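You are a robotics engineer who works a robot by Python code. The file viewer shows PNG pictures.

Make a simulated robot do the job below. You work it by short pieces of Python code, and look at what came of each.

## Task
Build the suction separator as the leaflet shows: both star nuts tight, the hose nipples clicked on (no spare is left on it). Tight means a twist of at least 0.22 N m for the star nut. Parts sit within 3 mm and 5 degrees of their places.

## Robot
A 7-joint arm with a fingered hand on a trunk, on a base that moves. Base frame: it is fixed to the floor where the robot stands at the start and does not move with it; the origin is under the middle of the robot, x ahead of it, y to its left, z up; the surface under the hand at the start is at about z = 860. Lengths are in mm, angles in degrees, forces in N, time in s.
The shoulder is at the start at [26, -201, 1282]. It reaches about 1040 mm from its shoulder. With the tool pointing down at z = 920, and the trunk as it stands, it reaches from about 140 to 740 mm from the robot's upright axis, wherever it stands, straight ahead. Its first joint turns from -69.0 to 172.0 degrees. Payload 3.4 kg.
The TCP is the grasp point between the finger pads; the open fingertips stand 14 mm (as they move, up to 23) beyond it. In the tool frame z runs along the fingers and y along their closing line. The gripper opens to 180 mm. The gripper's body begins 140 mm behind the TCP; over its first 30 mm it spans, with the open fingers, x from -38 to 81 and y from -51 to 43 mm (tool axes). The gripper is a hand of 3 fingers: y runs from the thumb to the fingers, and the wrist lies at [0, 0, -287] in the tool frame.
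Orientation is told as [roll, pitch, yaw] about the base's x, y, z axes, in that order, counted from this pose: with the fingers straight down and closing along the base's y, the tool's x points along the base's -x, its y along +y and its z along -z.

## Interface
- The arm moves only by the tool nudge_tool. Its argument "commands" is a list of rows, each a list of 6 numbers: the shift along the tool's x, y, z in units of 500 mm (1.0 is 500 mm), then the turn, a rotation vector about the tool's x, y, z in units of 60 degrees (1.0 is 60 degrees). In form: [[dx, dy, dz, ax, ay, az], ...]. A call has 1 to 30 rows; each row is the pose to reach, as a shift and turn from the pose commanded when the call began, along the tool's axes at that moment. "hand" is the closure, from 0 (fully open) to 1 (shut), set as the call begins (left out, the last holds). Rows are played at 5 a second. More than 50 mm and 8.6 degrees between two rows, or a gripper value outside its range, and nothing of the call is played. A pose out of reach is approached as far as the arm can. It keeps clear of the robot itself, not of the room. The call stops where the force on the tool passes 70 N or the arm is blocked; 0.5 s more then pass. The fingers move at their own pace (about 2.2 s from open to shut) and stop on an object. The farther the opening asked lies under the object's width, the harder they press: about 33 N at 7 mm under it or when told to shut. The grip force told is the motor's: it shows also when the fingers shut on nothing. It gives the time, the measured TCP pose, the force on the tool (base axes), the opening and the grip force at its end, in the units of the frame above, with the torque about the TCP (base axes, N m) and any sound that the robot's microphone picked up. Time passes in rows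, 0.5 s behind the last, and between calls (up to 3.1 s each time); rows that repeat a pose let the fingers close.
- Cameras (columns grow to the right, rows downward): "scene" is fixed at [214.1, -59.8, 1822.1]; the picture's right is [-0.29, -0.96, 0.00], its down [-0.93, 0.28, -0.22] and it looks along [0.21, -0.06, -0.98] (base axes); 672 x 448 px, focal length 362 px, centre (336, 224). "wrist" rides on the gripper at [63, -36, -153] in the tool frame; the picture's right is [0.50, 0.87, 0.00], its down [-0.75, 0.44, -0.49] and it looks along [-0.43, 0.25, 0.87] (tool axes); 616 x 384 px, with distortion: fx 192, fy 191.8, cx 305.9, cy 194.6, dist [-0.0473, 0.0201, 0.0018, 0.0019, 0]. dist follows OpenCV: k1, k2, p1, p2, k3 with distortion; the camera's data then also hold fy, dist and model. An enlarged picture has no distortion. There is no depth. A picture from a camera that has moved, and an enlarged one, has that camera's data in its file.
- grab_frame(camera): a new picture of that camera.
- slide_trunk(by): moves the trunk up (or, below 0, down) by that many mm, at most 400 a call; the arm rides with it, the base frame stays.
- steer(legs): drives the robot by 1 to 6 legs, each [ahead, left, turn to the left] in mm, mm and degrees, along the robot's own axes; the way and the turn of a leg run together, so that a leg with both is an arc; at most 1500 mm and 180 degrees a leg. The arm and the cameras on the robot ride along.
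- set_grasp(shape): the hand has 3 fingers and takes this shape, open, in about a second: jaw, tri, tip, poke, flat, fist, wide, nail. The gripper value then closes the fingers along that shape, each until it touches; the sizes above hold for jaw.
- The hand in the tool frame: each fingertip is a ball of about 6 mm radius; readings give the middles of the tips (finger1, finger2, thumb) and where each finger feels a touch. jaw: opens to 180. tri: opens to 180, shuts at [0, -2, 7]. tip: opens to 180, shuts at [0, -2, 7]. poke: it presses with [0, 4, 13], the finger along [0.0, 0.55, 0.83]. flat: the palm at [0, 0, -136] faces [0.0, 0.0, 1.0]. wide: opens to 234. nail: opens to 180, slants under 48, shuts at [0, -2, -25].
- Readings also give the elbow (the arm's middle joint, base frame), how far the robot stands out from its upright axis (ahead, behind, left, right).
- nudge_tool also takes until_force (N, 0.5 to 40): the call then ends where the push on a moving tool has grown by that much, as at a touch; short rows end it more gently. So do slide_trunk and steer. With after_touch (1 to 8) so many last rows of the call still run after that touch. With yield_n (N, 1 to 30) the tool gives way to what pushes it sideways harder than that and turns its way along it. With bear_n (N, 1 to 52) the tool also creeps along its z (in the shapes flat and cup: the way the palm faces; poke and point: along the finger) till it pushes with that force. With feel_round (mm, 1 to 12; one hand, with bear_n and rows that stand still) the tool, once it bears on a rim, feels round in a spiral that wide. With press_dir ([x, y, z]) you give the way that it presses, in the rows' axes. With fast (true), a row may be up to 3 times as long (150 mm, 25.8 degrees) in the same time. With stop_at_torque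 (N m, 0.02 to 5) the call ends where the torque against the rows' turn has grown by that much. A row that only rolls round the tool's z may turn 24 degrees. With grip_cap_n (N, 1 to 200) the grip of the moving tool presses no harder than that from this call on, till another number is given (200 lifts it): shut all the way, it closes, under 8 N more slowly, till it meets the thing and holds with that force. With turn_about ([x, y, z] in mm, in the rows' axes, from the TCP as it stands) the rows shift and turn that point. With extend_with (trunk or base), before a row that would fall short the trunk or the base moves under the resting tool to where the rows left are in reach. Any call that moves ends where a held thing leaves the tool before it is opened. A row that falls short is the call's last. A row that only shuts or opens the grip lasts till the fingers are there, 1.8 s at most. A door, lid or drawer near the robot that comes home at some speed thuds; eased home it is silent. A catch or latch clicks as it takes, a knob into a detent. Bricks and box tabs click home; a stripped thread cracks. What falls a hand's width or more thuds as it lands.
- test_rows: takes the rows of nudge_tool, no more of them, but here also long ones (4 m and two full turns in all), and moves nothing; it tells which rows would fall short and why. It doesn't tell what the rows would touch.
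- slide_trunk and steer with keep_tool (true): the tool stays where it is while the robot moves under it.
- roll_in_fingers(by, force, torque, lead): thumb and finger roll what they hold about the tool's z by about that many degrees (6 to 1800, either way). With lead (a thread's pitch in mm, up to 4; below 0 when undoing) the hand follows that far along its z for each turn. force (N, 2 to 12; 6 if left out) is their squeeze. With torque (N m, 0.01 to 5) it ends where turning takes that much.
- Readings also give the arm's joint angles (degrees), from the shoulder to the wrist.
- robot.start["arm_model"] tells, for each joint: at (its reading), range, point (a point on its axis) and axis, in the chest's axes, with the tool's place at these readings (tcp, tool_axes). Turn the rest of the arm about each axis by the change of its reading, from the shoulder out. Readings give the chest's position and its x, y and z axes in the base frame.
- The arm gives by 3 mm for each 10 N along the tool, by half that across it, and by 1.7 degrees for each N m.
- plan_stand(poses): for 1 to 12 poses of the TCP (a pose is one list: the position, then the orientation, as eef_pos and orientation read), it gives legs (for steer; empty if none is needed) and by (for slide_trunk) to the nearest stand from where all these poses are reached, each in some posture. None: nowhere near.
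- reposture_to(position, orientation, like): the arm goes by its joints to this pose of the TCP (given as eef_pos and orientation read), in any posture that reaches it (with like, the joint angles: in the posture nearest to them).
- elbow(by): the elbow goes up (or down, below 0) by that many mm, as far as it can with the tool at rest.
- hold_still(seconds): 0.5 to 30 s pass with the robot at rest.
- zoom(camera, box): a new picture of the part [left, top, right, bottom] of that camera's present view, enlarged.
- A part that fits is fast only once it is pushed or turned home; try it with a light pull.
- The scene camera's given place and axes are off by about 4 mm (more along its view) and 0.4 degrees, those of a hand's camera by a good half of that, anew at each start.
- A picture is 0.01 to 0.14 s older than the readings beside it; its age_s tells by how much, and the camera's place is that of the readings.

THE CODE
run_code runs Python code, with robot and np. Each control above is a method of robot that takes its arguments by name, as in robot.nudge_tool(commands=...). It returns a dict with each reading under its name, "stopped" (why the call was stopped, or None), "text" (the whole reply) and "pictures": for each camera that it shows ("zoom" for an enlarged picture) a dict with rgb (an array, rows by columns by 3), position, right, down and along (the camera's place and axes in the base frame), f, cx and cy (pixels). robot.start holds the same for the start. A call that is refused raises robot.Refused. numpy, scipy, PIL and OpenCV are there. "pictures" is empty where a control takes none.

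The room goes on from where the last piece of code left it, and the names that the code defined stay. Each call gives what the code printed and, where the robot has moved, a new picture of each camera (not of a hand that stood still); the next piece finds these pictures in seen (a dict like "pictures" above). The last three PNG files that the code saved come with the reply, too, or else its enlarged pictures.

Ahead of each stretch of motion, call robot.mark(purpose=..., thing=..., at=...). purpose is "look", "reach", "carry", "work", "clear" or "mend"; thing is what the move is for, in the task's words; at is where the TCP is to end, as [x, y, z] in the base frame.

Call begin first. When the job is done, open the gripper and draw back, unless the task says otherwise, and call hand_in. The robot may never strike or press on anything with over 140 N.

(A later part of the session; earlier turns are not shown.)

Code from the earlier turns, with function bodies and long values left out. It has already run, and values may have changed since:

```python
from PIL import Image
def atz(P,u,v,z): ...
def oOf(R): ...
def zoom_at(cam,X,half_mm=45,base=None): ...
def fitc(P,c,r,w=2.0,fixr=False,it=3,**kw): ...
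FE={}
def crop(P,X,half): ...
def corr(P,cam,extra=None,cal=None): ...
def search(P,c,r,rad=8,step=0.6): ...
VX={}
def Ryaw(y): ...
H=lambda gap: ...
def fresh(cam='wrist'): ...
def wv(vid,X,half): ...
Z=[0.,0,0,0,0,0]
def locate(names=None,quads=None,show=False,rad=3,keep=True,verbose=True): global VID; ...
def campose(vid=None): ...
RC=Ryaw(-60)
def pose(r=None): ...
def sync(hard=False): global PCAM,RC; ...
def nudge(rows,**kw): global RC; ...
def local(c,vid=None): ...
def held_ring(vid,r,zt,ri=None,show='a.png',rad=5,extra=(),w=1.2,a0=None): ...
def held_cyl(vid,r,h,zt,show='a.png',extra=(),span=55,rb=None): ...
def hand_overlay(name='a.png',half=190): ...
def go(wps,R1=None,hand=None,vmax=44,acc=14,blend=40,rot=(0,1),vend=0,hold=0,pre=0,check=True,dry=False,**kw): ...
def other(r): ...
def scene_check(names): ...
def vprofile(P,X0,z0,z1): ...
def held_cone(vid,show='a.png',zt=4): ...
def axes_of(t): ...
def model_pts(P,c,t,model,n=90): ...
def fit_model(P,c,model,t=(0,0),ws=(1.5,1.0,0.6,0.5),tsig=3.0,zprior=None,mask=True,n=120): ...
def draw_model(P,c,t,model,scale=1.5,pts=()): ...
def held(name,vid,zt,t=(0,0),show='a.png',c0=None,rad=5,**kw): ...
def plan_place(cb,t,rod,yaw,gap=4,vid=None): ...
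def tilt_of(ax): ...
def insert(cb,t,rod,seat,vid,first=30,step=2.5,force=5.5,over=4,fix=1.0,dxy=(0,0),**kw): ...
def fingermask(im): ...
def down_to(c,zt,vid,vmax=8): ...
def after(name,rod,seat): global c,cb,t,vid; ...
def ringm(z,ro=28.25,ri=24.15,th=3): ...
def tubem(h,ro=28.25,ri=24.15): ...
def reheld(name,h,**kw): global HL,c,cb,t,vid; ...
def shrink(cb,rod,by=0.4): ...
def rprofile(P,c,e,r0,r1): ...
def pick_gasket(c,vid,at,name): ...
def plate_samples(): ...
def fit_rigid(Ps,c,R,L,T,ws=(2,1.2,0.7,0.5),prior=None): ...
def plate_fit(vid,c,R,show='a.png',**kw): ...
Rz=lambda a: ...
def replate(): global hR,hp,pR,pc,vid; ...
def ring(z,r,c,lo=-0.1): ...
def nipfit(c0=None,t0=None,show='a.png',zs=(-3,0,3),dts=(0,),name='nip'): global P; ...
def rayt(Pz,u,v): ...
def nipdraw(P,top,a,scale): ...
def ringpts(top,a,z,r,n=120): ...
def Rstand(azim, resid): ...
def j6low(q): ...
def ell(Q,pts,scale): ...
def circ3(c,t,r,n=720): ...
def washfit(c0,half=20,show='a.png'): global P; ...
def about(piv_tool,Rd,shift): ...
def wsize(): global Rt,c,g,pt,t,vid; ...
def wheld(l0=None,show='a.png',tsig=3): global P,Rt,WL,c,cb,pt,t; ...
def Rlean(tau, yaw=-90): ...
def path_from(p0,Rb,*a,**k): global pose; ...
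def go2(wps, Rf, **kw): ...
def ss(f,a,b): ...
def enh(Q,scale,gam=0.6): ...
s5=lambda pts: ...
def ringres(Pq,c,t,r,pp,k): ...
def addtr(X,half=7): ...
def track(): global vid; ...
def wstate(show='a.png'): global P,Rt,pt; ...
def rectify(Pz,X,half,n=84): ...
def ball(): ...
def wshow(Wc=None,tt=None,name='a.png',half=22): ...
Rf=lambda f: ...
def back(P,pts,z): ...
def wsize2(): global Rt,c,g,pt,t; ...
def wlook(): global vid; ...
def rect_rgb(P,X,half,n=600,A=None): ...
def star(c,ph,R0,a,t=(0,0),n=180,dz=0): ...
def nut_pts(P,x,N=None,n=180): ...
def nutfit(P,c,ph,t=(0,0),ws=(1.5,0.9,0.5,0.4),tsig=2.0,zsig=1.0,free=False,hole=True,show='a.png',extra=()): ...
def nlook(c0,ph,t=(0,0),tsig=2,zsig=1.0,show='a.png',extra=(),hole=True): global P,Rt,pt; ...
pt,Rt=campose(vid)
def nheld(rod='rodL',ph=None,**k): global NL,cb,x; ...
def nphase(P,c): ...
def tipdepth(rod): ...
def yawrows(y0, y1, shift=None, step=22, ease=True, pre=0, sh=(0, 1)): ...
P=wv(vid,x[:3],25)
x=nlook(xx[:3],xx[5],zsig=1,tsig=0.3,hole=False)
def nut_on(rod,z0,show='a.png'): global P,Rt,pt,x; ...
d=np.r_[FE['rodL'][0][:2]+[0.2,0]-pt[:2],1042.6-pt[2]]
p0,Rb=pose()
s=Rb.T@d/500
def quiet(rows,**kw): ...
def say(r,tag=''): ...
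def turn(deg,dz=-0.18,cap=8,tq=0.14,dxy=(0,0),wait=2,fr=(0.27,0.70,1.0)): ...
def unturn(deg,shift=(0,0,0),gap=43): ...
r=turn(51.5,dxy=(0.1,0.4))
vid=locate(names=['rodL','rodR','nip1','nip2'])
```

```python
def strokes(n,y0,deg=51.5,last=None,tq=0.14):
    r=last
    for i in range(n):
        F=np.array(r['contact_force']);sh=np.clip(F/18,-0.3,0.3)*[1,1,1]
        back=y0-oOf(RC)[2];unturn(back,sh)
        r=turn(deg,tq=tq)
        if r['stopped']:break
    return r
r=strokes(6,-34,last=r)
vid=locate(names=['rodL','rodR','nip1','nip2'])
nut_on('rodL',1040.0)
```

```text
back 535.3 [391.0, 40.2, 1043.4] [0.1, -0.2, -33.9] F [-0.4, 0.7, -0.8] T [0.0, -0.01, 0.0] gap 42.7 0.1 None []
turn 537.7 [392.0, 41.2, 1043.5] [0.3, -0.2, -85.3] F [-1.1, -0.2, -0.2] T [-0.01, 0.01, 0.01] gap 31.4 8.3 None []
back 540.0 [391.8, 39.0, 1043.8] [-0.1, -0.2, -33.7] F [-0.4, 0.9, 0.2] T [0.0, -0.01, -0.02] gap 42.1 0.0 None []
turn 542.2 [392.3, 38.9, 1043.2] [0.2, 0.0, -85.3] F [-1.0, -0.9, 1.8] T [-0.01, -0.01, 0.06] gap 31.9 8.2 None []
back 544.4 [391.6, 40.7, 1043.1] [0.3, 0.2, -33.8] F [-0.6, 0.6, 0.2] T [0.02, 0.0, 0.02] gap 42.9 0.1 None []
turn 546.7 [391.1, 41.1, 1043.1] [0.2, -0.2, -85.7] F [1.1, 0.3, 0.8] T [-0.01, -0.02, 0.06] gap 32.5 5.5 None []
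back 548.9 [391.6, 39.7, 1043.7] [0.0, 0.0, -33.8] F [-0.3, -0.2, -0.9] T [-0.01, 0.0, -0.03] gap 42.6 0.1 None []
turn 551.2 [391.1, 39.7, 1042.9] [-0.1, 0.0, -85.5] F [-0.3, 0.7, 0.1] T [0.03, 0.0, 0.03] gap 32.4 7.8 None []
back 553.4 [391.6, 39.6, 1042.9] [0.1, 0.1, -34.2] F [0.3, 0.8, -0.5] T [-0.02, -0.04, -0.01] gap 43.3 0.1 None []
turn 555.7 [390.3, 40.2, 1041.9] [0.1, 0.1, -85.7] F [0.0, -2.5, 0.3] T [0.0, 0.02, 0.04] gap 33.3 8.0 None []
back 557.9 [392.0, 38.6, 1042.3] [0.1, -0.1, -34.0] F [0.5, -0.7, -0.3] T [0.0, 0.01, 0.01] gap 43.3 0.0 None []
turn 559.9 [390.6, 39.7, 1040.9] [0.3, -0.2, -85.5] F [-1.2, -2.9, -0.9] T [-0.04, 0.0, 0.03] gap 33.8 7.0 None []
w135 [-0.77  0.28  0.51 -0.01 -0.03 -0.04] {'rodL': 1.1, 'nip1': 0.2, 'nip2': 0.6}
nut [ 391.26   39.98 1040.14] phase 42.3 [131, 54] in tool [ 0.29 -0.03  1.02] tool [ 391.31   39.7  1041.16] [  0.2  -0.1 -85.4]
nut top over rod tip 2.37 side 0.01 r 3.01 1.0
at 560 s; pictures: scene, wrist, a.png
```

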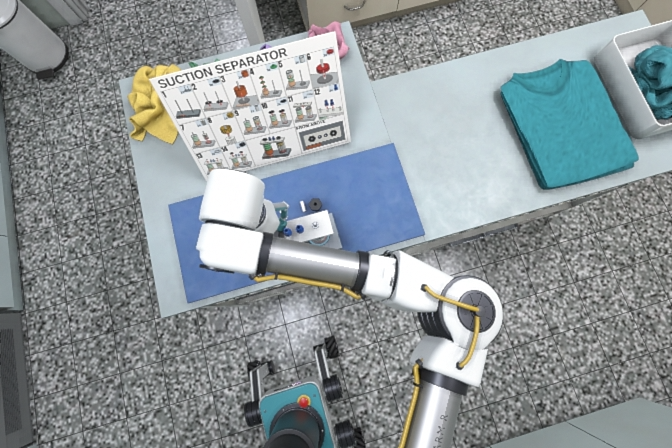

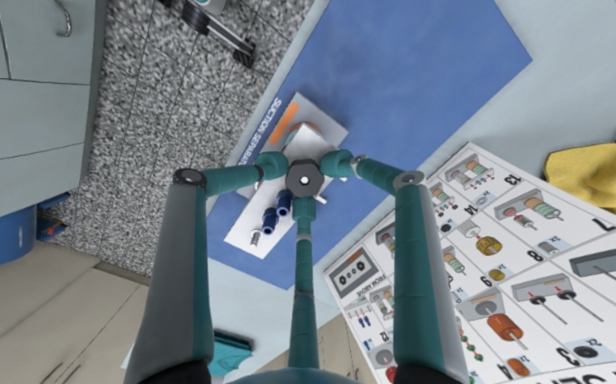

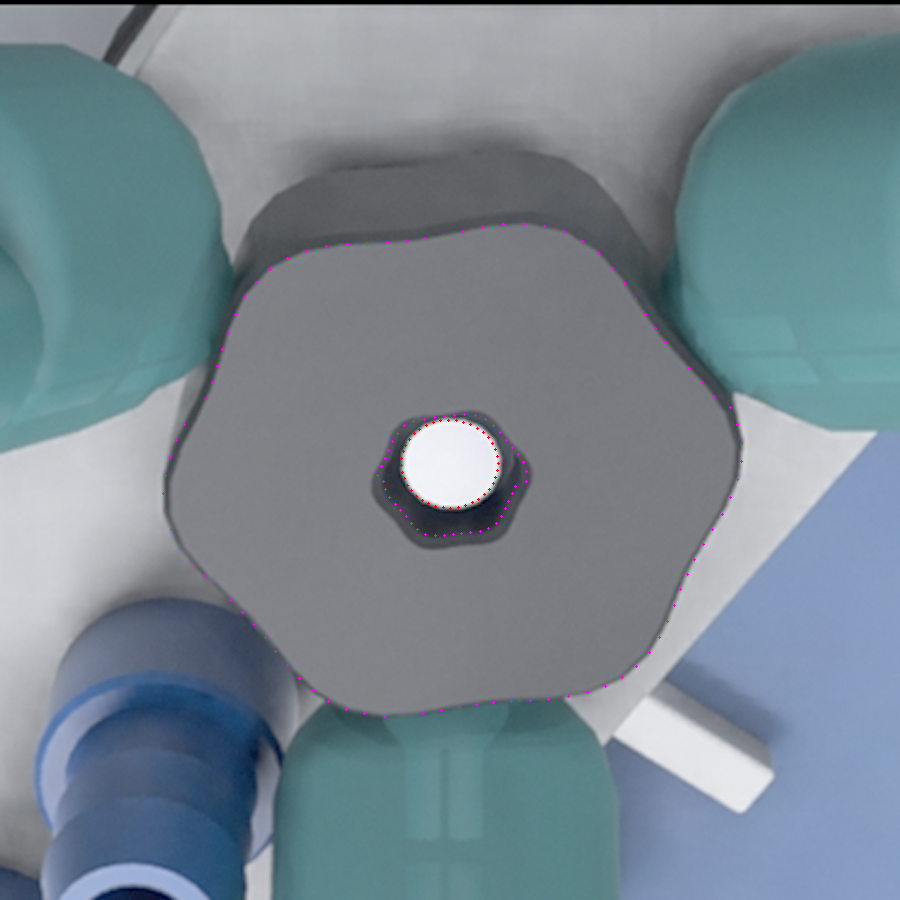

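```python
r=strokes(12,-34,last=r)
vid=locate(names=['rodL','rodR','nip1','nip2'])
nut_on('rodL',pose()[0][2]-1.2)
```

```text
back 562.2 [391.1, 40.1, 1043.4] [0.1, 0.1, -33.9] F [-0.5, 0.2, 1.0] T [0.03, -0.03, 0.03] gap 42.6 0.0 None []
turn 564.8 [390.2, 39.7, 1042.3] [0.2, -0.1, -85.2] F [-0.2, -1.8, 0.0] T [-0.04, 0.0, 0.04] gap 31.9 8.1 None []
back 567.7 [391.0, 40.0, 1043.4] [0.0, -0.1, -34.1] F [-0.4, 0.3, -0.9] T [0.0, -0.03, 0.01] gap 43.7 0.0 None []
turn 570.2 [392.2, 38.3, 1041.3] [0.2, -0.1, -85.6] F [-1.3, -1.1, 0.2] T [-0.03, -0.01, 0.05] gap 34.1 5.5 None []
back 572.3 [392.4, 38.6, 1041.2] [0.3, -0.2, -33.8] F [0.4, -0.1, 0.3] T [-0.02, 0.01, -0.02] gap 44.0 0.0 None []
turn 574.3 [392.6, 37.8, 1040.9] [0.1, -0.1, -85.4] F [-1.3, 0.1, -0.1] T [0.0, -0.02, 0.03] gap 33.9 6.1 None []
back 576.3 [391.6, 39.2, 1042.5] [0.2, 0.1, -34.2] F [0.2, 0.4, -0.4] T [-0.01, 0.01, -0.02] gap 44.4 0.0 None []
turn 578.6 [391.2, 39.4, 1042.5] [0.2, -0.2, -85.5] F [-0.9, -0.6, -0.3] T [0.01, -0.03, 0.04] gap 32.9 5.6 None []
back 581.0 [391.6, 39.6, 1042.7] [0.1, -0.2, -34.0] F [-0.2, 0.2, 0.1] T [-0.02, -0.01, -0.02] gap 43.0 0.0 None []
turn 583.3 [391.3, 39.1, 1042.7] [0.0, -0.1, -85.7] F [0.9, -1.2, 0.7] T [0.02, -0.02, 0.03] gap 32.8 5.5 None []
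back 585.5 [391.9, 39.8, 1041.3] [0.3, 0.1, -34.1] F [0.4, 0.6, 0.0] T [0.02, 0.01, 0.01] gap 41.1 0.1 None []
turn 587.8 [390.0, 39.1, 1042.5] [0.1, 0.0, -85.6] F [-2.2, -0.4, -0.1] T [-0.01, 0.07, 0.05] gap 30.5 8.4 None []
back 590.1 [390.4, 39.0, 1042.3] [-0.1, 0.0, -33.9] F [-0.6, -1.0, 0.6] T [0.02, 0.02, -0.02] gap 43.0 0.0 None []
turn 592.4 [390.2, 39.4, 1042.5] [-0.1, -0.1, -85.5] F [-1.5, 0.7, 0.3] T [0.0, 0.02, 0.02] gap 31.0 7.0 None []
back 594.6 [391.7, 38.7, 1040.9] [0.1, 0.1, -34.1] F [-0.8, 0.2, -0.9] T [-0.01, -0.01, 0.01] gap 42.5 0.1 None []
turn 597.1 [390.8, 39.0, 1039.7] [0.0, 0.0, -85.4] F [-1.7, -0.2, -1.1] T [0.04, 0.0, 0.05] gap 32.3 7.5 None []
back 599.3 [391.1, 39.3, 1039.9] [0.3, -0.3, -34.0] F [0.5, -0.2, 0.6] T [0.02, 0.02, 0.0] gap 42.8 0.1 None []
turn 601.6 [390.8, 39.2, 1039.6] [0.1, -0.2, -85.4] F [-1.6, -0.4, 0.1] T [-0.01, 0.02, 0.04] gap 33.3 5.7 None []
back 603.6 [390.4, 39.5, 1040.6] [-0.3, 0.0, -34.2] F [0.0, -0.4, -0.4] T [-0.02, -0.01, -0.01] gap 43.5 0.1 None []
turn 605.8 [391.2, 39.3, 1040.8] [0.0, 0.0, -85.3] F [-1.8, 2.0, 0.1] T [0.02, -0.03, 0.06] gap 34.2 5.9 None []
back 607.9 [390.8, 39.2, 1040.8] [0.1, -0.3, -34.1] F [0.4, -0.1, 0.3] T [-0.02, 0.03, 0.01] gap 42.1 0.1 None []
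turn 610.1 [390.4, 39.4, 1040.5] [0.2, 0.0, -85.4] F [-1.7, 0.2, 0.6] T [-0.02, 0.03, 0.04] gap 30.2 8.3 None []
back 612.4 [389.3, 39.6, 1040.6] [0.1, 0.1, -33.9] F [0.2, 0.5, -0.6] T [0.01, -0.01, -0.01] gap 42.0 0.0 None []
turn 614.6 [390.7, 40.3, 1039.7] [0.2, -0.1, -85.8] F [-2.4, 0.8, 0.5] T [0.03, 0.02, 0.02] gap 31.1 8.2 None []
w136 [ 1.25 -0.06 -0.18  0.04  0.04 -0.07] {'rodL': 0.2, 'nip1': 0.3, 'nip2': 1.2, 'lab0': 0.3, 'lab1': 0.3, 'lab2': 0.3, 'lab3': 0.4}
nut [ 391.29   39.78 1037.72] phase 42.2 [123, 49] in tool [-0.06  0.9   1.05] tool [ 390.38   39.77 1038.77] [  0.3   0.  -85.7]
nut top over rod tip 0.28 side 0.02 r 3.01 1.0
at 615 s; pictures: scene, wrist, a.png
```

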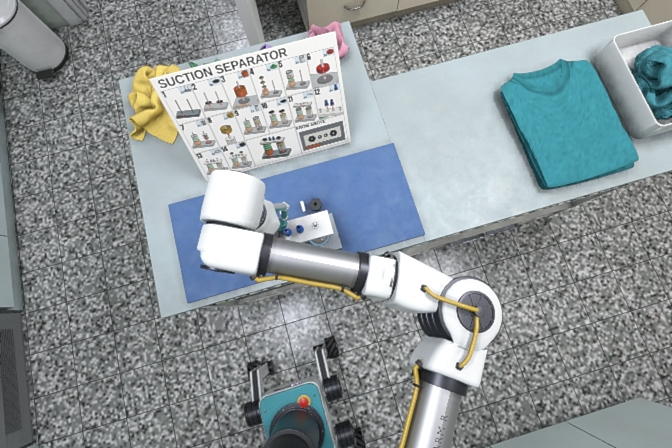

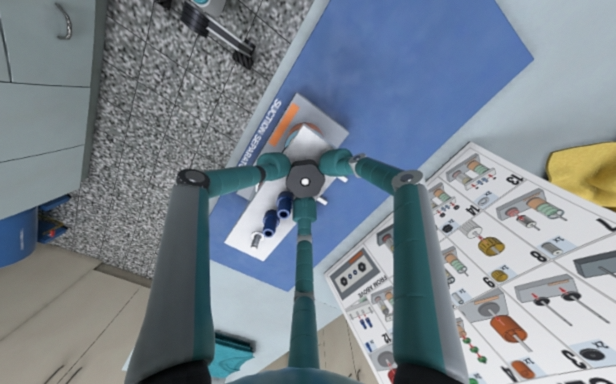

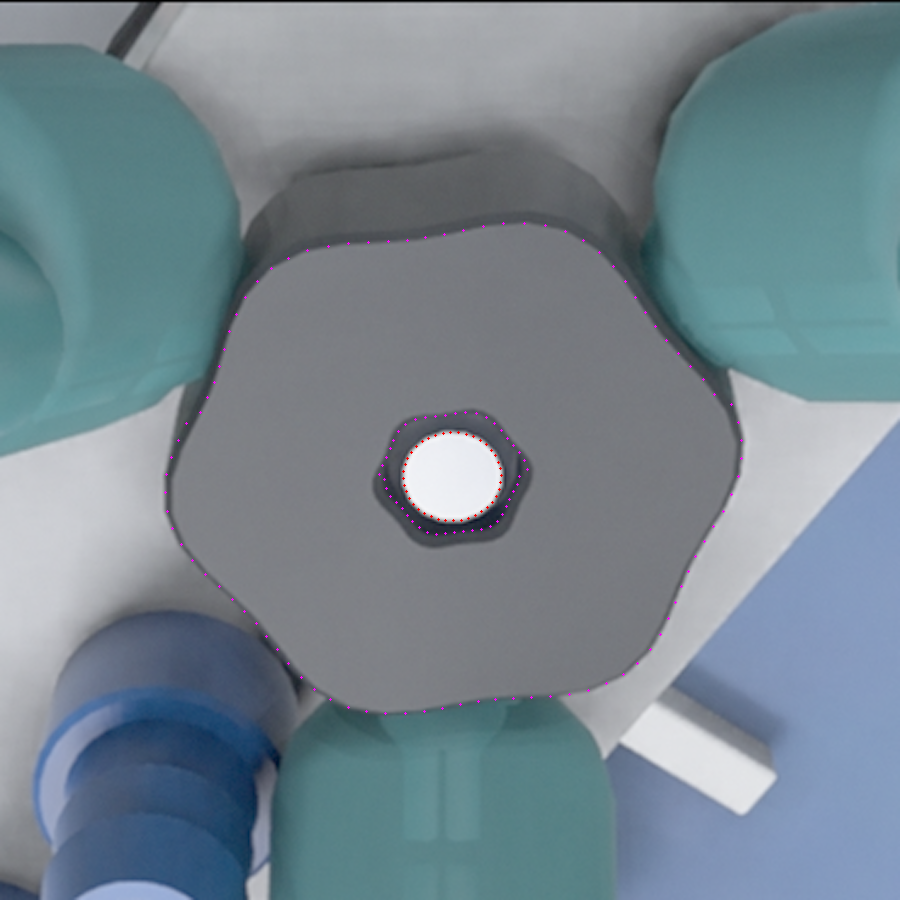

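```python
def strokes(n,y0,deg=51.5,sh0=(0,0,0),tq=0.13):
    for i in range(n):
        unturn(y0-oOf(RC)[2],sh0 if i==0 else (0,0,0))
        r=turn(deg,tq=tq)
        if r['stopped'] or r['torque'][2]>0.115:break
    return r
r=strokes(8,-34,sh0=(0.7,0.2,0))
print(r['fingertips'])
vid=locate(names=['rodL','rodR','nip1','nip2'])
nut_on('rodL',pose()[0][2]-1.2)
```

```text
back 616.9 [393.0, 39.2, 1040.1] [0.2, -0.3, -33.8] F [1.3, 0.1, -0.7] T [-0.02, 0.02, 0.0] gap 41.6 0.0 None []
turn 618.9 [393.2, 39.2, 1039.0] [-0.1, -0.2, -85.4] F [-1.9, -0.1, 0.3] T [0.04, 0.02, 0.04] gap 30.7 6.8 None []
back 621.2 [391.3, 39.3, 1039.5] [0.2, 0.1, -34.0] F [1.2, 0.4, 0.1] T [0.0, 0.0, -0.02] gap 42.2 0.0 None []
turn 623.2 [391.2, 39.6, 1040.2] [0.1, 0.1, -85.5] F [-0.9, -0.1, 0.7] T [-0.02, 0.0, 0.05] gap 33.7 6.2 None []
back 625.2 [391.1, 40.0, 1040.1] [0.1, -0.3, -34.2] F [0.2, -0.6, 0.1] T [0.01, -0.01, 0.01] gap 43.6 0.1 None []
turn 627.5 [391.1, 39.7, 1039.9] [0.2, -0.1, -85.3] F [-0.2, 1.0, 0.4] T [0.04, 0.01, 0.02] gap 33.4 7.6 None []
back 629.7 [391.4, 39.8, 1040.0] [0.0, -0.3, -33.9] F [-0.4, -0.3, 0.4] T [0.0, -0.01, 0.0] gap 43.4 0.1 None []
turn 632.1 [391.5, 39.7, 1039.9] [0.2, -0.1, -85.6] F [-0.8, 0.3, 0.2] T [0.02, 0.0, 0.05] gap 32.4 5.8 None []
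back 634.3 [391.2, 39.8, 1039.9] [0.0, 0.2, -34.1] F [0.5, 0.2, 0.0] T [-0.02, 0.02, 0.01] gap 43.3 0.1 None []
turn 636.3 [390.9, 38.8, 1038.6] [0.1, -0.1, -85.4] F [-0.2, -2.0, -0.3] T [0.0, 0.0, 0.04] gap 32.3 6.4 None []
back 638.5 [391.5, 38.5, 1038.0] [0.0, -0.2, -34.1] F [0.4, 0.7, 0.9] T [-0.04, 0.01, 0.02] gap 43.7 0.0 None []
turn 640.6 [389.4, 39.2, 1038.4] [0.0, 0.0, -85.4] F [-1.5, -0.7, -1.0] T [0.0, 0.05, 0.07] gap 30.9 8.4 None []
back 642.9 [390.9, 38.8, 1038.8] [0.1, -0.2, -34.1] F [-0.6, 0.0, 0.0] T [0.01, -0.03, 0.01] gap 41.5 0.0 None []
turn 645.1 [390.4, 38.9, 1038.5] [0.3, 0.1, -85.5] F [-1.3, 2.3, 0.3] T [0.03, 0.03, 0.04] gap 30.0 8.4 None []
back 647.4 [391.2, 38.5, 1039.3] [0.1, -0.1, -33.9] F [-0.8, -0.8, -0.2] T [0.03, -0.02, 0.03] gap 42.4 0.1 None []
turn 649.6 [390.4, 38.4, 1038.3] [0.2, -0.1, -85.5] F [-2.3, -0.5, 1.6] T [-0.01, 0.07, 0.08] gap 31.6 8.1 None []
[[18.8, 10.8, 6.6], [-17.9, 11.3, 7.4], [-0.3, -20.6, 7.4]]
w137 [ 0.75  0.4   0.4   0.02 -0.02 -0.05] {'rodL': 0.5, 'nip1': 0.5, 'nip2': 1.0, 'lab0': 0.2, 'lab1': 0.3, 'lab2': 0.2, 'lab3': 0.4}
nut [ 391.3    39.86 1036.22] phase 0.1 [136, 57] in tool [0.2  1.01 1.69] tool [ 390.31   39.59 1037.91] [  0.2  -0.  -85.4]
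nut top over rod tip -1.27 side 0.04 r 3.01 1.0
at 650 s; pictures: scene, wrist, a.png
```

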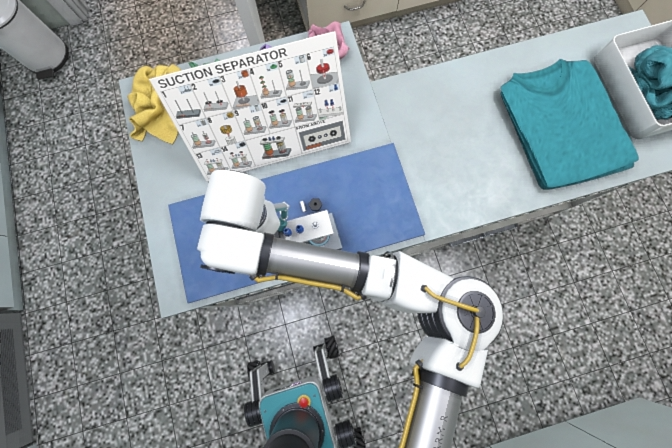

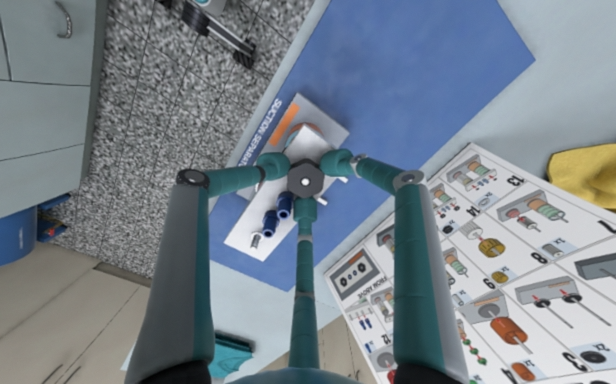

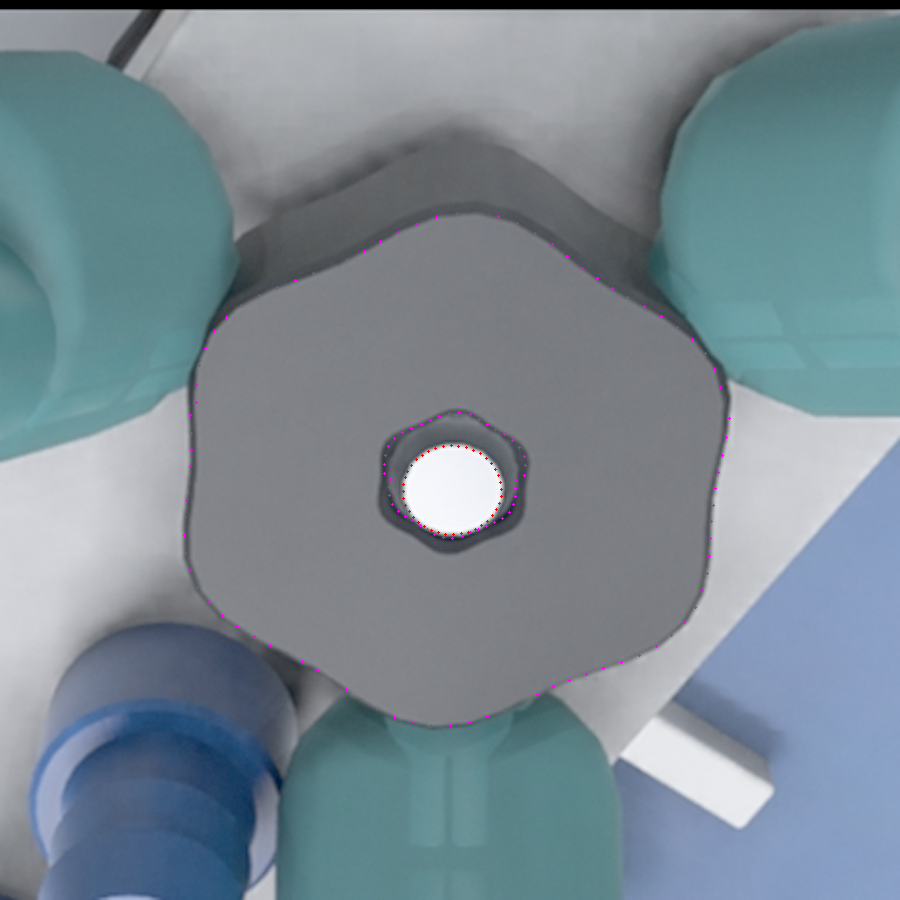

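```python
r=strokes(3,-34,sh0=(0.7,0.3,0))
print(r['fingertips'])
vid=locate(names=['rodL','rodR','nip1','nip2'])
nut_on('rodL',pose()[0][2]-1.5)
```

```text
back 652.0 [393.3, 40.9, 1039.9] [0.1, -0.5, -33.9] F [0.7, -0.2, 0.0] T [0.03, 0.03, -0.04] gap 42.2 0.0 None []
turn 654.0 [391.8, 39.1, 1039.0] [-0.2, -0.1, -85.5] F [-1.7, -1.2, 0.5] T [-0.01, 0.01, 0.08] gap 32.1 7.4 None []
back 656.2 [391.1, 39.6, 1038.7] [0.3, 0.0, -34.1] F [0.4, -0.2, -0.1] T [-0.03, -0.01, 0.01] gap 44.0 0.0 None []
turn 658.7 [391.1, 38.2, 1038.2] [0.3, 0.0, -85.4] F [-0.9, -0.3, 0.6] T [-0.02, 0.04, 0.07] gap 32.7 8.2 None []
back 661.1 [391.2, 38.7, 1038.7] [0.1, 0.1, -33.9] F [-0.3, 0.4, 0.6] T [0.01, 0.02, 0.01] gap 42.7 0.1 None []
turn 663.5 [391.6, 41.0, 1038.1] [-0.1, -0.1, -82.3] F [-2.7, 0.8, 0.7] T [0.03, 0.02, 0.15] gap 32.2 8.1 stopped in row 5: the torque grew by the amount asked; the commanded pose is now the measured one []
[[19.6, 9.3, 5.6], [-17.9, 10.8, 7.2], [-0.6, -21.6, 7.1]]
w138 [-0.41  0.46 -0.27 -0.03 -0.03 -0.03] {'rodL': 0.8, 'nip1': 0.3, 'nip2': 1.6}
nut [ 391.35   39.83 1035.93] phase 44.2 [131, 45] in tool [-0.55 -0.27  1.21] tool [ 391.55   40.41 1037.14] [ -0.2  -0.1 -82.2]
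nut top over rod tip -1.66 side 0.04 r 3.01 1.0
at 664 s; pictures: scene, wrist, a.png
```

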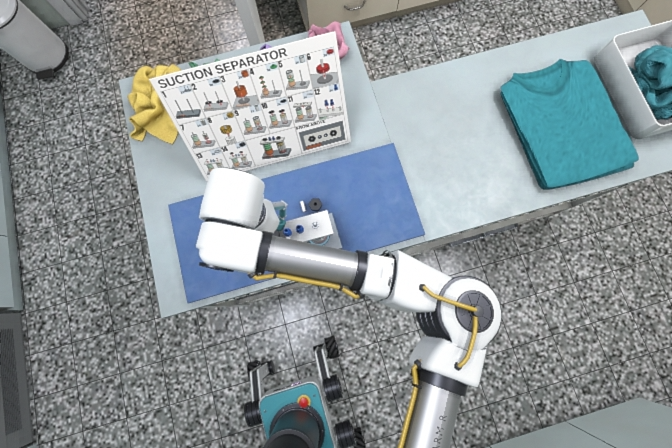

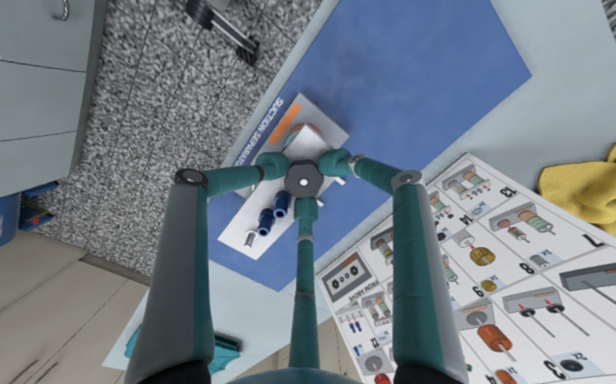

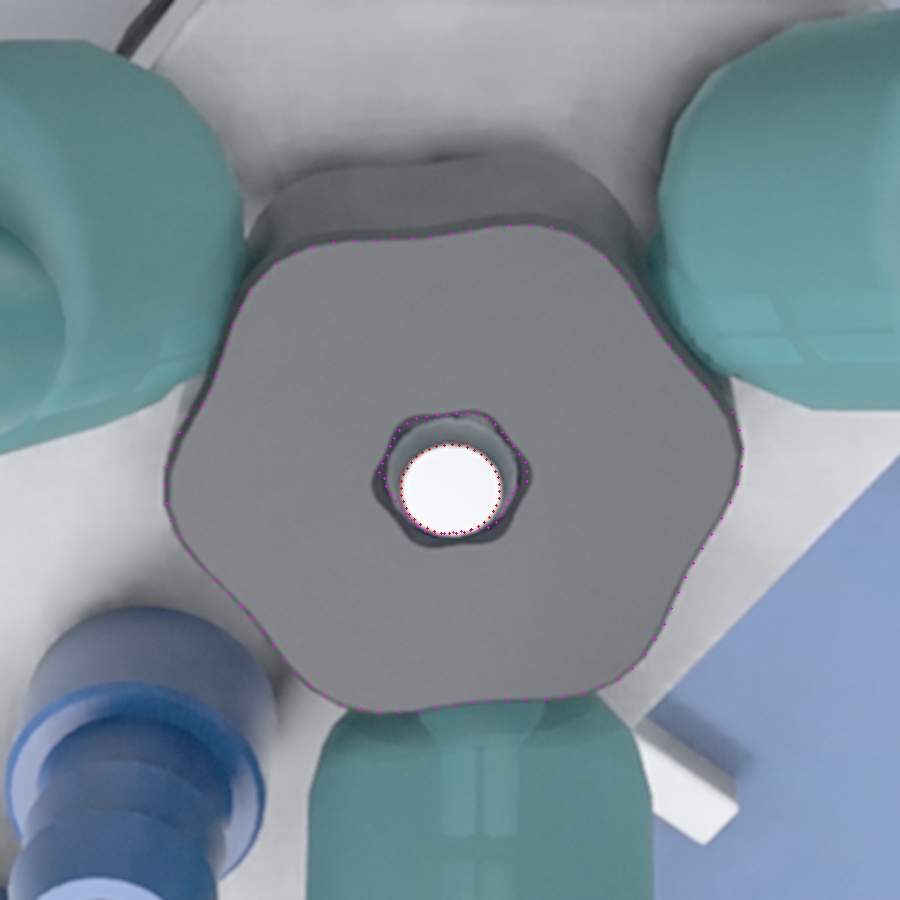

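```python
def basecheck():
    base=corr(fresh('scene'),'scene');out={}
    for n in ('rodR','nip1'):
        c,r_=FE[n];Pq=corr(zoom_at('scene',c,20,base=base),'scene');Q=crop(Pq,c,r_+14)
        try:c1=search(Q,c,r_,rad=5);c2,r2,q=fitc(Q,c1,r_,w=1.0);print('scene',n,(c2-c).round(2),round(r2,2),round(q,2))
        except Exception as e:print(n,e)
basecheck()
unturn(-34-oOf(RC)[2],(-0.2,-0.3,0))
r=turn(51,cap=12,tq=0.31,fr=np.arange(1,9)/8)
print(r['fingertips'])
basecheck()
vid=locate(names=['rodL','rodR','nip1','nip2'])
nut_on('rodL',pose()[0][2]-1.5)
```

```text
scene rodR [0.15 0.1  0.  ] 2.95 0.91
scene nip1 [0.08 0.09 0.  ] 3.86 1.0
back 665.7 [390.8, 39.2, 1036.7] [0.0, 0.1, -34.0] F [-0.6, 0.1, -0.8] T [0.02, 0.0, 0.02] gap 43.1 0.1 None []
turn 670.5 [392.0, 39.9, 1038.1] [-0.1, 0.1, -84.6] F [-2.1, 1.9, -0.2] T [0.01, -0.01, 0.27] gap 33.1 12.2 None []
[[18.6, 10.4, 7.3], [-19.1, 11.2, 6.9], [0.5, -21.0, 6.0]]
scene rodR [0.15 0.09 0.  ] 2.94 0.94
scene nip1 [-0.02  0.1   0.  ] 3.85 1.0
w139 [-0.19 -0.68 -0.07  0.04 -0.   -0.06] {'rodL': 2.1, 'nip1': 0.1, 'nip2': 1.4}
nut [ 391.38   39.94 1036.18] phase 4.9 [120, 47] in tool [-0.9   0.01  0.76] tool [ 391.28   40.83 1036.94] [ -0.2   0.3 -84.5]
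nut top over rod tip -1.72 side 0.01 r 3.0 1.0
at 671 s; pictures: scene, wrist, a.png
```

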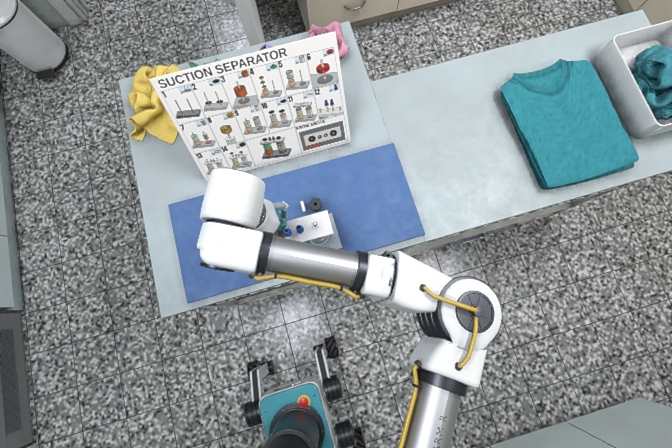

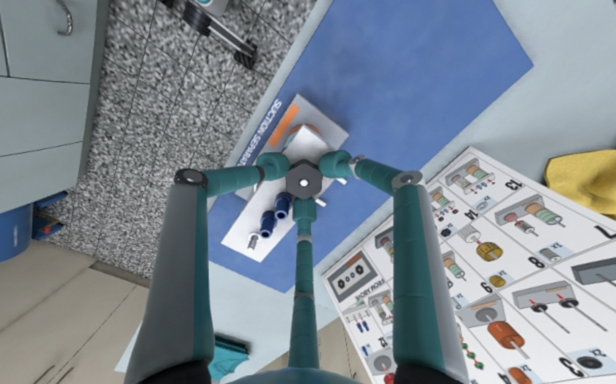

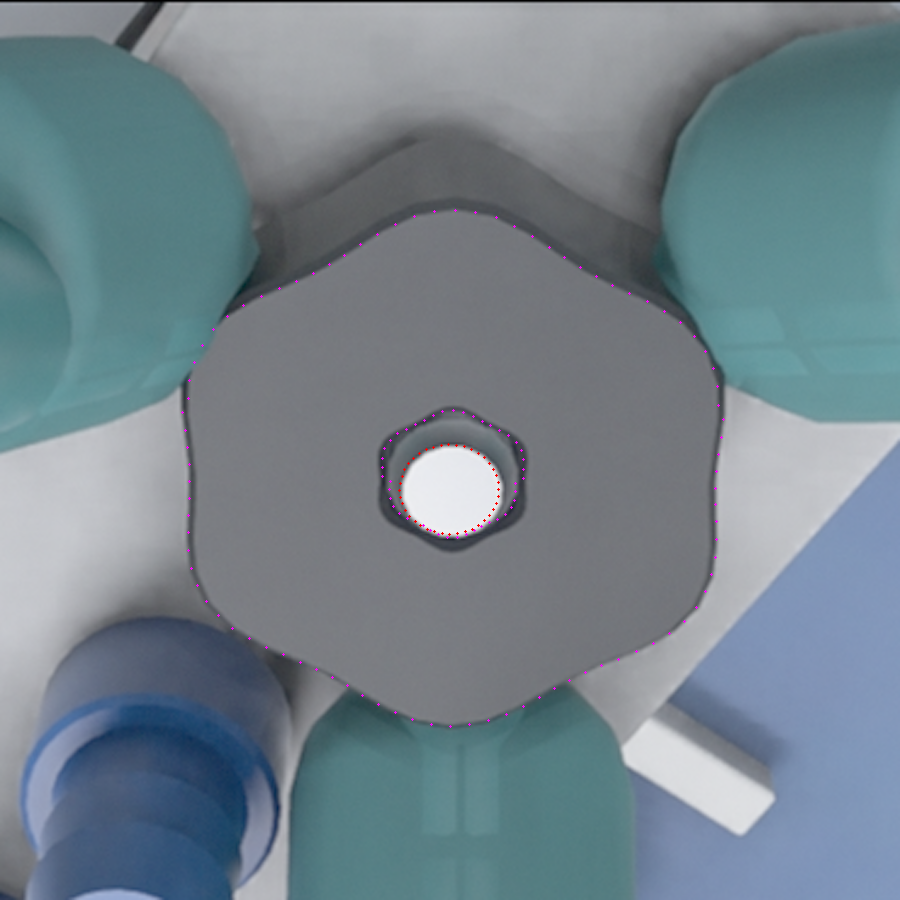

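```python
unturn(-48-oOf(RC)[2],(0,-0.5,0))
r=turn(36,dz=-0.08,cap=13,tq=0.34,fr=np.arange(1,8)/7)
print(r['fingertips'])
basecheck()
vid=locate(names=['rodL','rodR','nip1','nip2'])
nut_on('rodL',pose()[0][2]-1.2)
```

```text
back 672.7 [392.0, 38.9, 1037.5] [-0.2, -0.1, -48.3] F [-0.2, -0.7, 0.1] T [-0.01, -0.01, 0.01] gap 43.4 0.1 None []
turn 676.7 [391.5, 37.9, 1037.2] [-0.1, 0.0, -77.3] F [-1.5, 0.1, 0.4] T [-0.06, 0.0, 0.32] gap 33.0 13.0 stopped in row 9: the torque grew by the amount asked; the commanded pose is now the measured one []
[[21.1, 10.1, 6.9], [-16.4, 9.5, 6.4], [0.2, -20.5, 6.2]]
scene rodR [0.18 0.09 0.  ] 2.95 0.93
scene nip1 [-0.03  0.16  0.  ] 3.85 1.0
w140 [-0.56  0.36  0.16 -0.02 -0.02 -0.06] {'rodL': 2.0, 'nip1': 0.2, 'nip2': 2.3}
nut [ 391.41   39.96 1036.03] phase 47.4 [125, 38] in tool [ 0.39  0.65 -0.  ] tool [ 390.85   39.43 1036.03] [ -0.2  -0.  -77.3]
nut top over rod tip -1.8 side 0.04 r 3.01 1.0
at 677 s; pictures: scene, wrist, a.png
```

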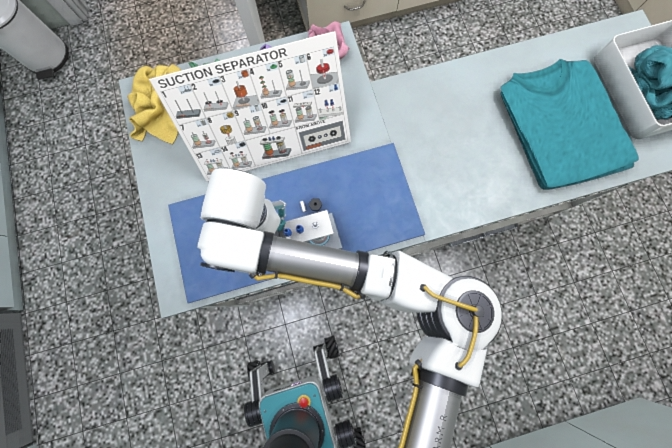

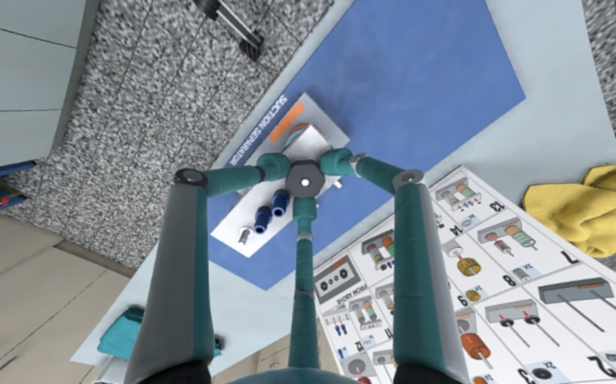

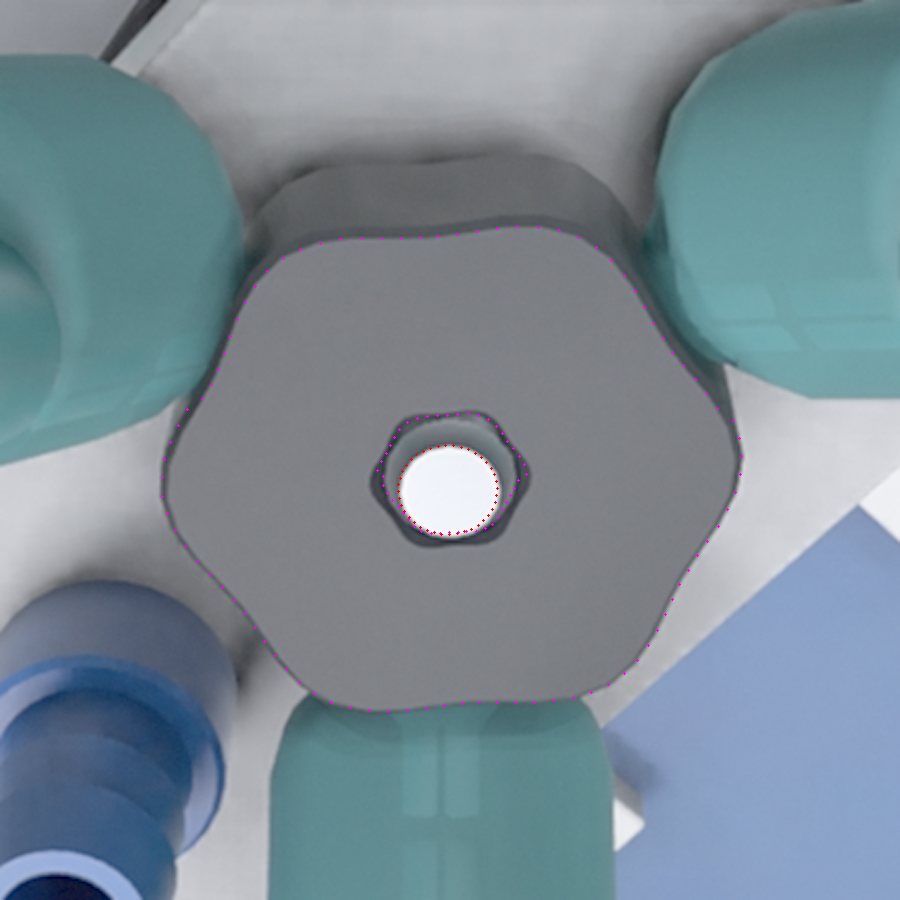

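```python
nR=np.array([476.4,-74.7,885.5])
robot.mark(purpose='clear',thing='star nut',at=[391,40,1078])
p0,_=pose()
wps=[np.r_[p0[:2],1080.],np.array([482,-74,1080.]),np.array([478,-74.7,980.]),np.array([476.4,-74.7,922.])]
ps=go(wps,Ryaw(-150),blend=22,rot=(0.22,0.72),pre=2,dry=True);print(np.round(ps,0))
```

```text
25 every row is in reach
fingertips at the last pose, as now bent (base frame): [[498.0, -75.0, 915.0], [465.0, -93.0, 915.0], [465.0, -58.0, 916.0]]
[[ 391.   39. 1039.]
 [ 391.   39. 1047.]
 [ 391.   39. 1060.]
 [ 395.   34. 1075.]
 [ 405.   22. 1080.]
 [ 415.    9. 1080.]
 [ 426.   -4. 1080.]
 [ 436.  -17. 1080.]
 [ 446.  -30. 1080.]
 [ 457.  -43. 1080.]
 [ 467.  -56. 1080.]
 [ 477.  -68. 1076.]
 [ 481.  -74. 1062.]
 [ 481.  -74. 1045.]
 [ 480.  -74. 1029.]
 [ 479.  -74. 1012.]
 [ 479.  -75.  996.]
 [ 478.  -75.  979.]
 [ 478.  -75.  962.]
 [ 477.  -75.  946.]
 [ 477.  -75.  933.]
 [ 476.  -75.  925.]
 [ 476.  -75.  922.]]
at 677 s; pictures: scene, wrist
```

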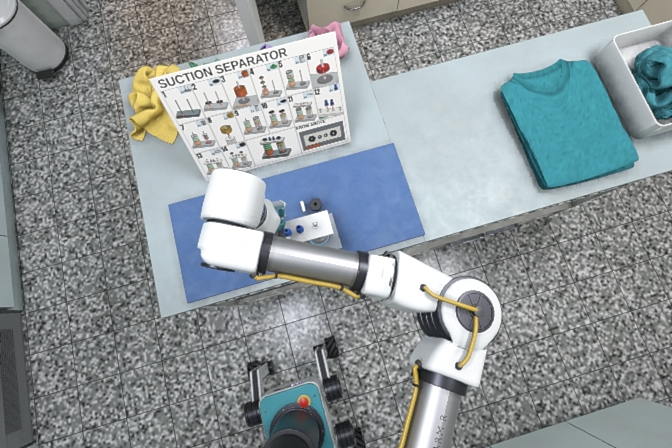

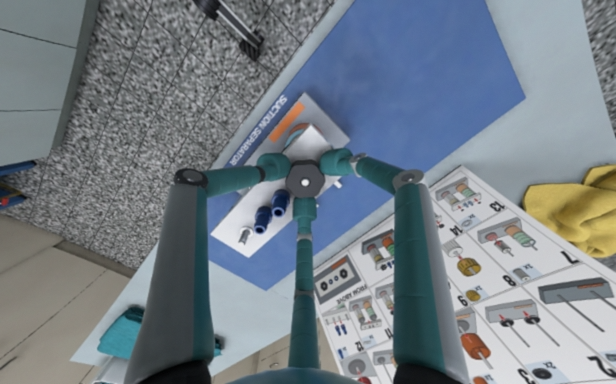

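```python
r=go([np.r_[p0[:2],1072.]],None,hand=H(44),pre=2,check=False)
print([l for l in r['text'].split('\n') if 'sound' in l])
robot.mark(purpose='reach',thing='star nut',at=[476,-75,887])
wps=[np.array([410,15,1080.]),np.array([483,-74,1080.]),np.array([478,-74.7,980.]),np.array([476.4,-74.7,920.])]
r=go(wps,Ryaw(-150),blend=25,rot=(0.0,0.68))
vid=locate(names=[],verbose=False);vid='nom'
x=nlook(nR,11.9,tsig=0.1,zsig=0.5)
Pz=corr(robot.zoom(camera='wrist',box=[215,100,395,250])['pictures']['zoom'],'wrist',VX[vid]);Image.fromarray(enh(Pz,2,0.7)).save('b.png')
```

```text
679.1 | [391.0, 38.5, 1071.7] | [-0.2, 0.0, -78.0] | [0.2, -0.2, 0.0] | [-0.01, 0.0, 0.01] | 44.1 | 0.1 | [[24.0, 14.8, 7.2], [-24.4, 14.0, 7.0], [-0.2, -28.6, 6.5]] | [85.9, 42.5, -74.7, 106.6, 89.8, -102.8, 51.5] | [148.1, -221.2, 1286.9]
   > joints allow a turn about the tool's z of: [120.0, -220.0]
[]
683.1 | [476.6, -76.7, 920.4] | [0.1, 0.2, -150.2] | [-0.6, -0.2, -0.5] | [-0.01, -0.01, 0.01] | 44.1 | 0.2 | [[24.0, 14.8, 7.2], [-24.4, 14.0, 7.0], [-0.2, -28.6, 6.5]] | [73.9, 42.5, -77.8, 83.1, 77.3, -89.0, 99.6] | [135.2, -220.3, 1223.3]
   > joints allow a turn about the tool's z of: [70.0, -270.0]
nut [477.28 -74.93 886.15] tilt [-0.1 -0. ] phase 11.8 [141, 61] in tool [-0.46 -2.1  35.11] tool [478.48 -76.56 921.27] [ 1.400e-01  3.700e-01 -1.502e+02]
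at 683 s; pictures: scene, wrist, a.png, b.png
```

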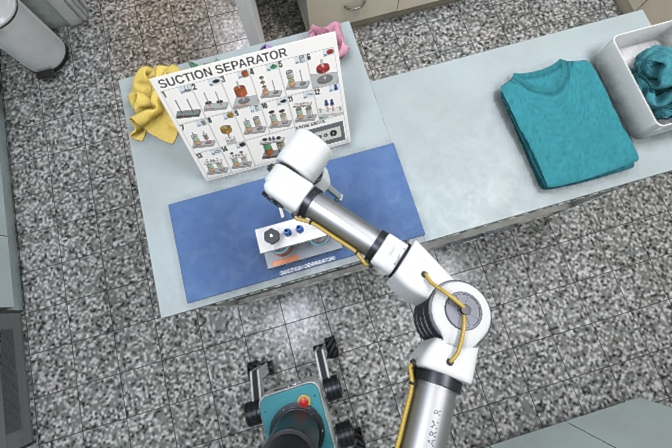

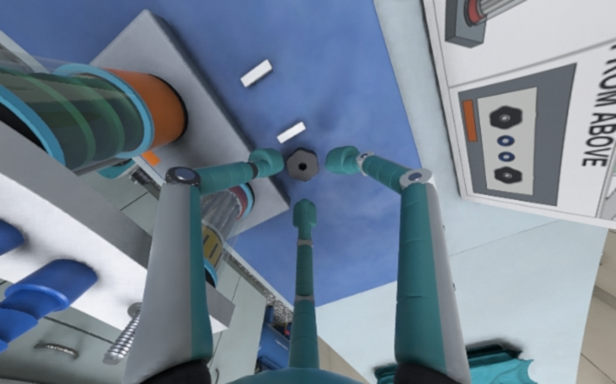

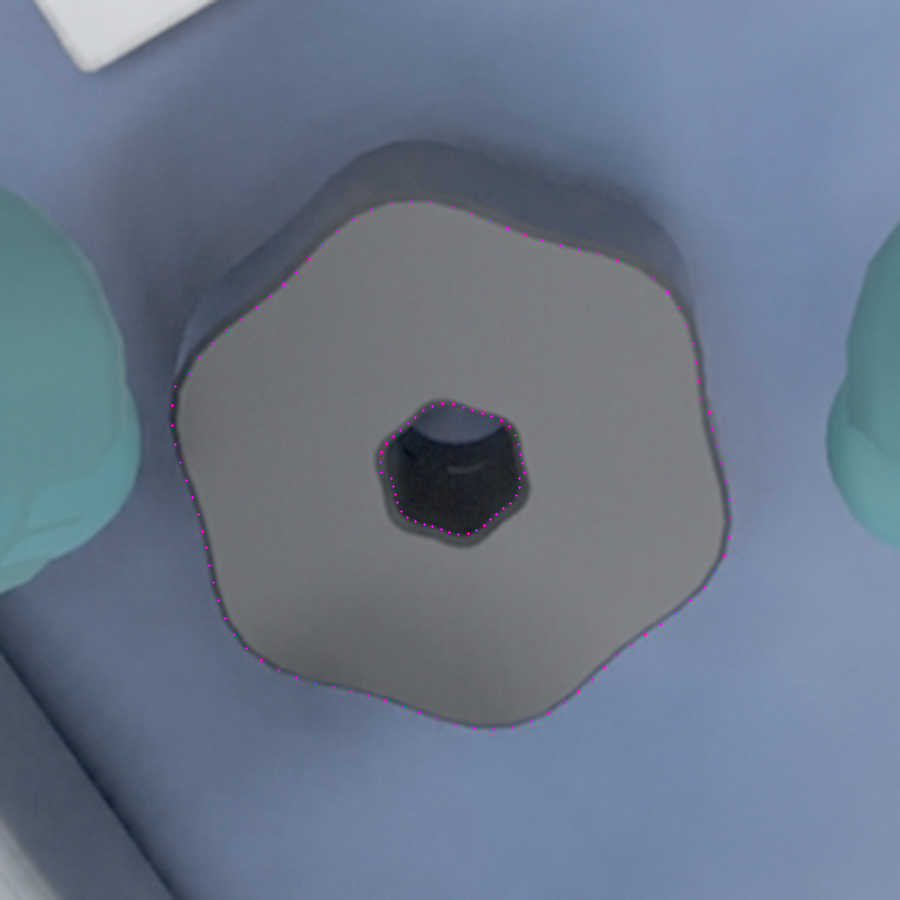

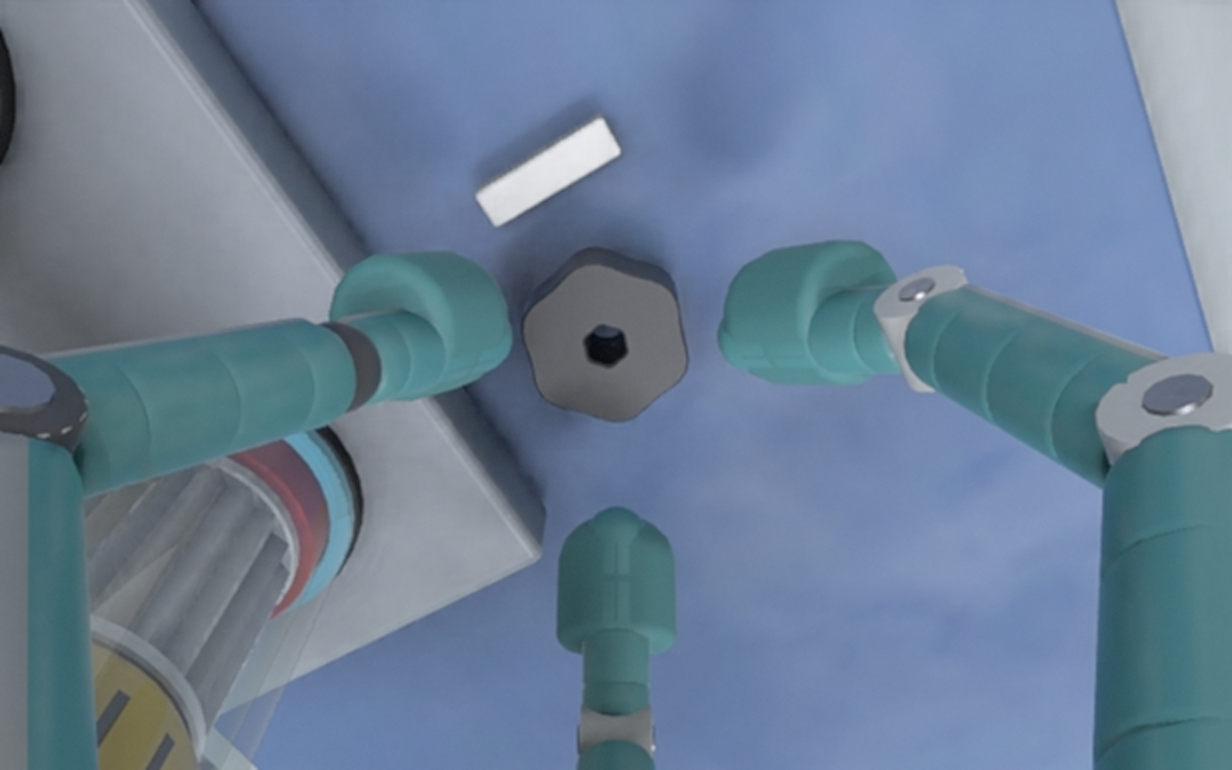

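```python
for uv,z in (((541,553),892),((440,400),892),((497,226),876),((475,193),876),((621,152),876)):
    print(atz(Pz,uv[0]/2,uv[1]/2,z).round(1))
d=x[:3]-(pt+Rt@[0,0,2.0]);print(d)
p0,_=pose()
r=go([p0+d*[1,1,0.35],p0+d],None,vmax=8,acc=4,blend=4,check=False,until_force=5)
x=nlook(x[:3],x[5],tsig=0.1,zsig=1)
Pz=corr(robot.zoom(camera='wrist',box=[215,110,395,260])['pictures']['zoom'],'wrist',VX[vid]);Image.fromarray(enh(Pz,2,0.7)).save('b.png')
```

```text
[ 440.7 -108.4  892. ]
[442.9 -66.  892. ]
[469.2 -44.6 876. ]
[469.1 -36.8 876. ]
[498.5 -44.7 876. ]
[ -1.2117142    1.62647392 -33.12103077]
685.0 | [475.3, -73.9, 888.9] | [0.1, 0.2, -150.2] | [0.4, -0.3, -0.1] | [0.02, 0.02, -0.03] | 44.1 | 0.2 | [[24.0, 14.8, 7.2], [-24.4, 14.0, 7.0], [-0.2, -28.6, 6.5]] | [72.3, 41.9, -80.0, 82.0, 76.5, -85.6, 99.7] | [135.0, -217.4, 1212.4]
   > joints allow a turn about the tool's z of: [70.0, -270.0]
nut [475.39 -75.93 884.21] tilt [-0. -0.] phase 11.4 [137, 73] in tool [-0.21  1.26  2.82] tool [474.93 -74.74 887.03] [-2.0000e-02  2.1000e-01 -1.5027e+02]
at 685 s; pictures: scene, wrist, a.png, b.png
```

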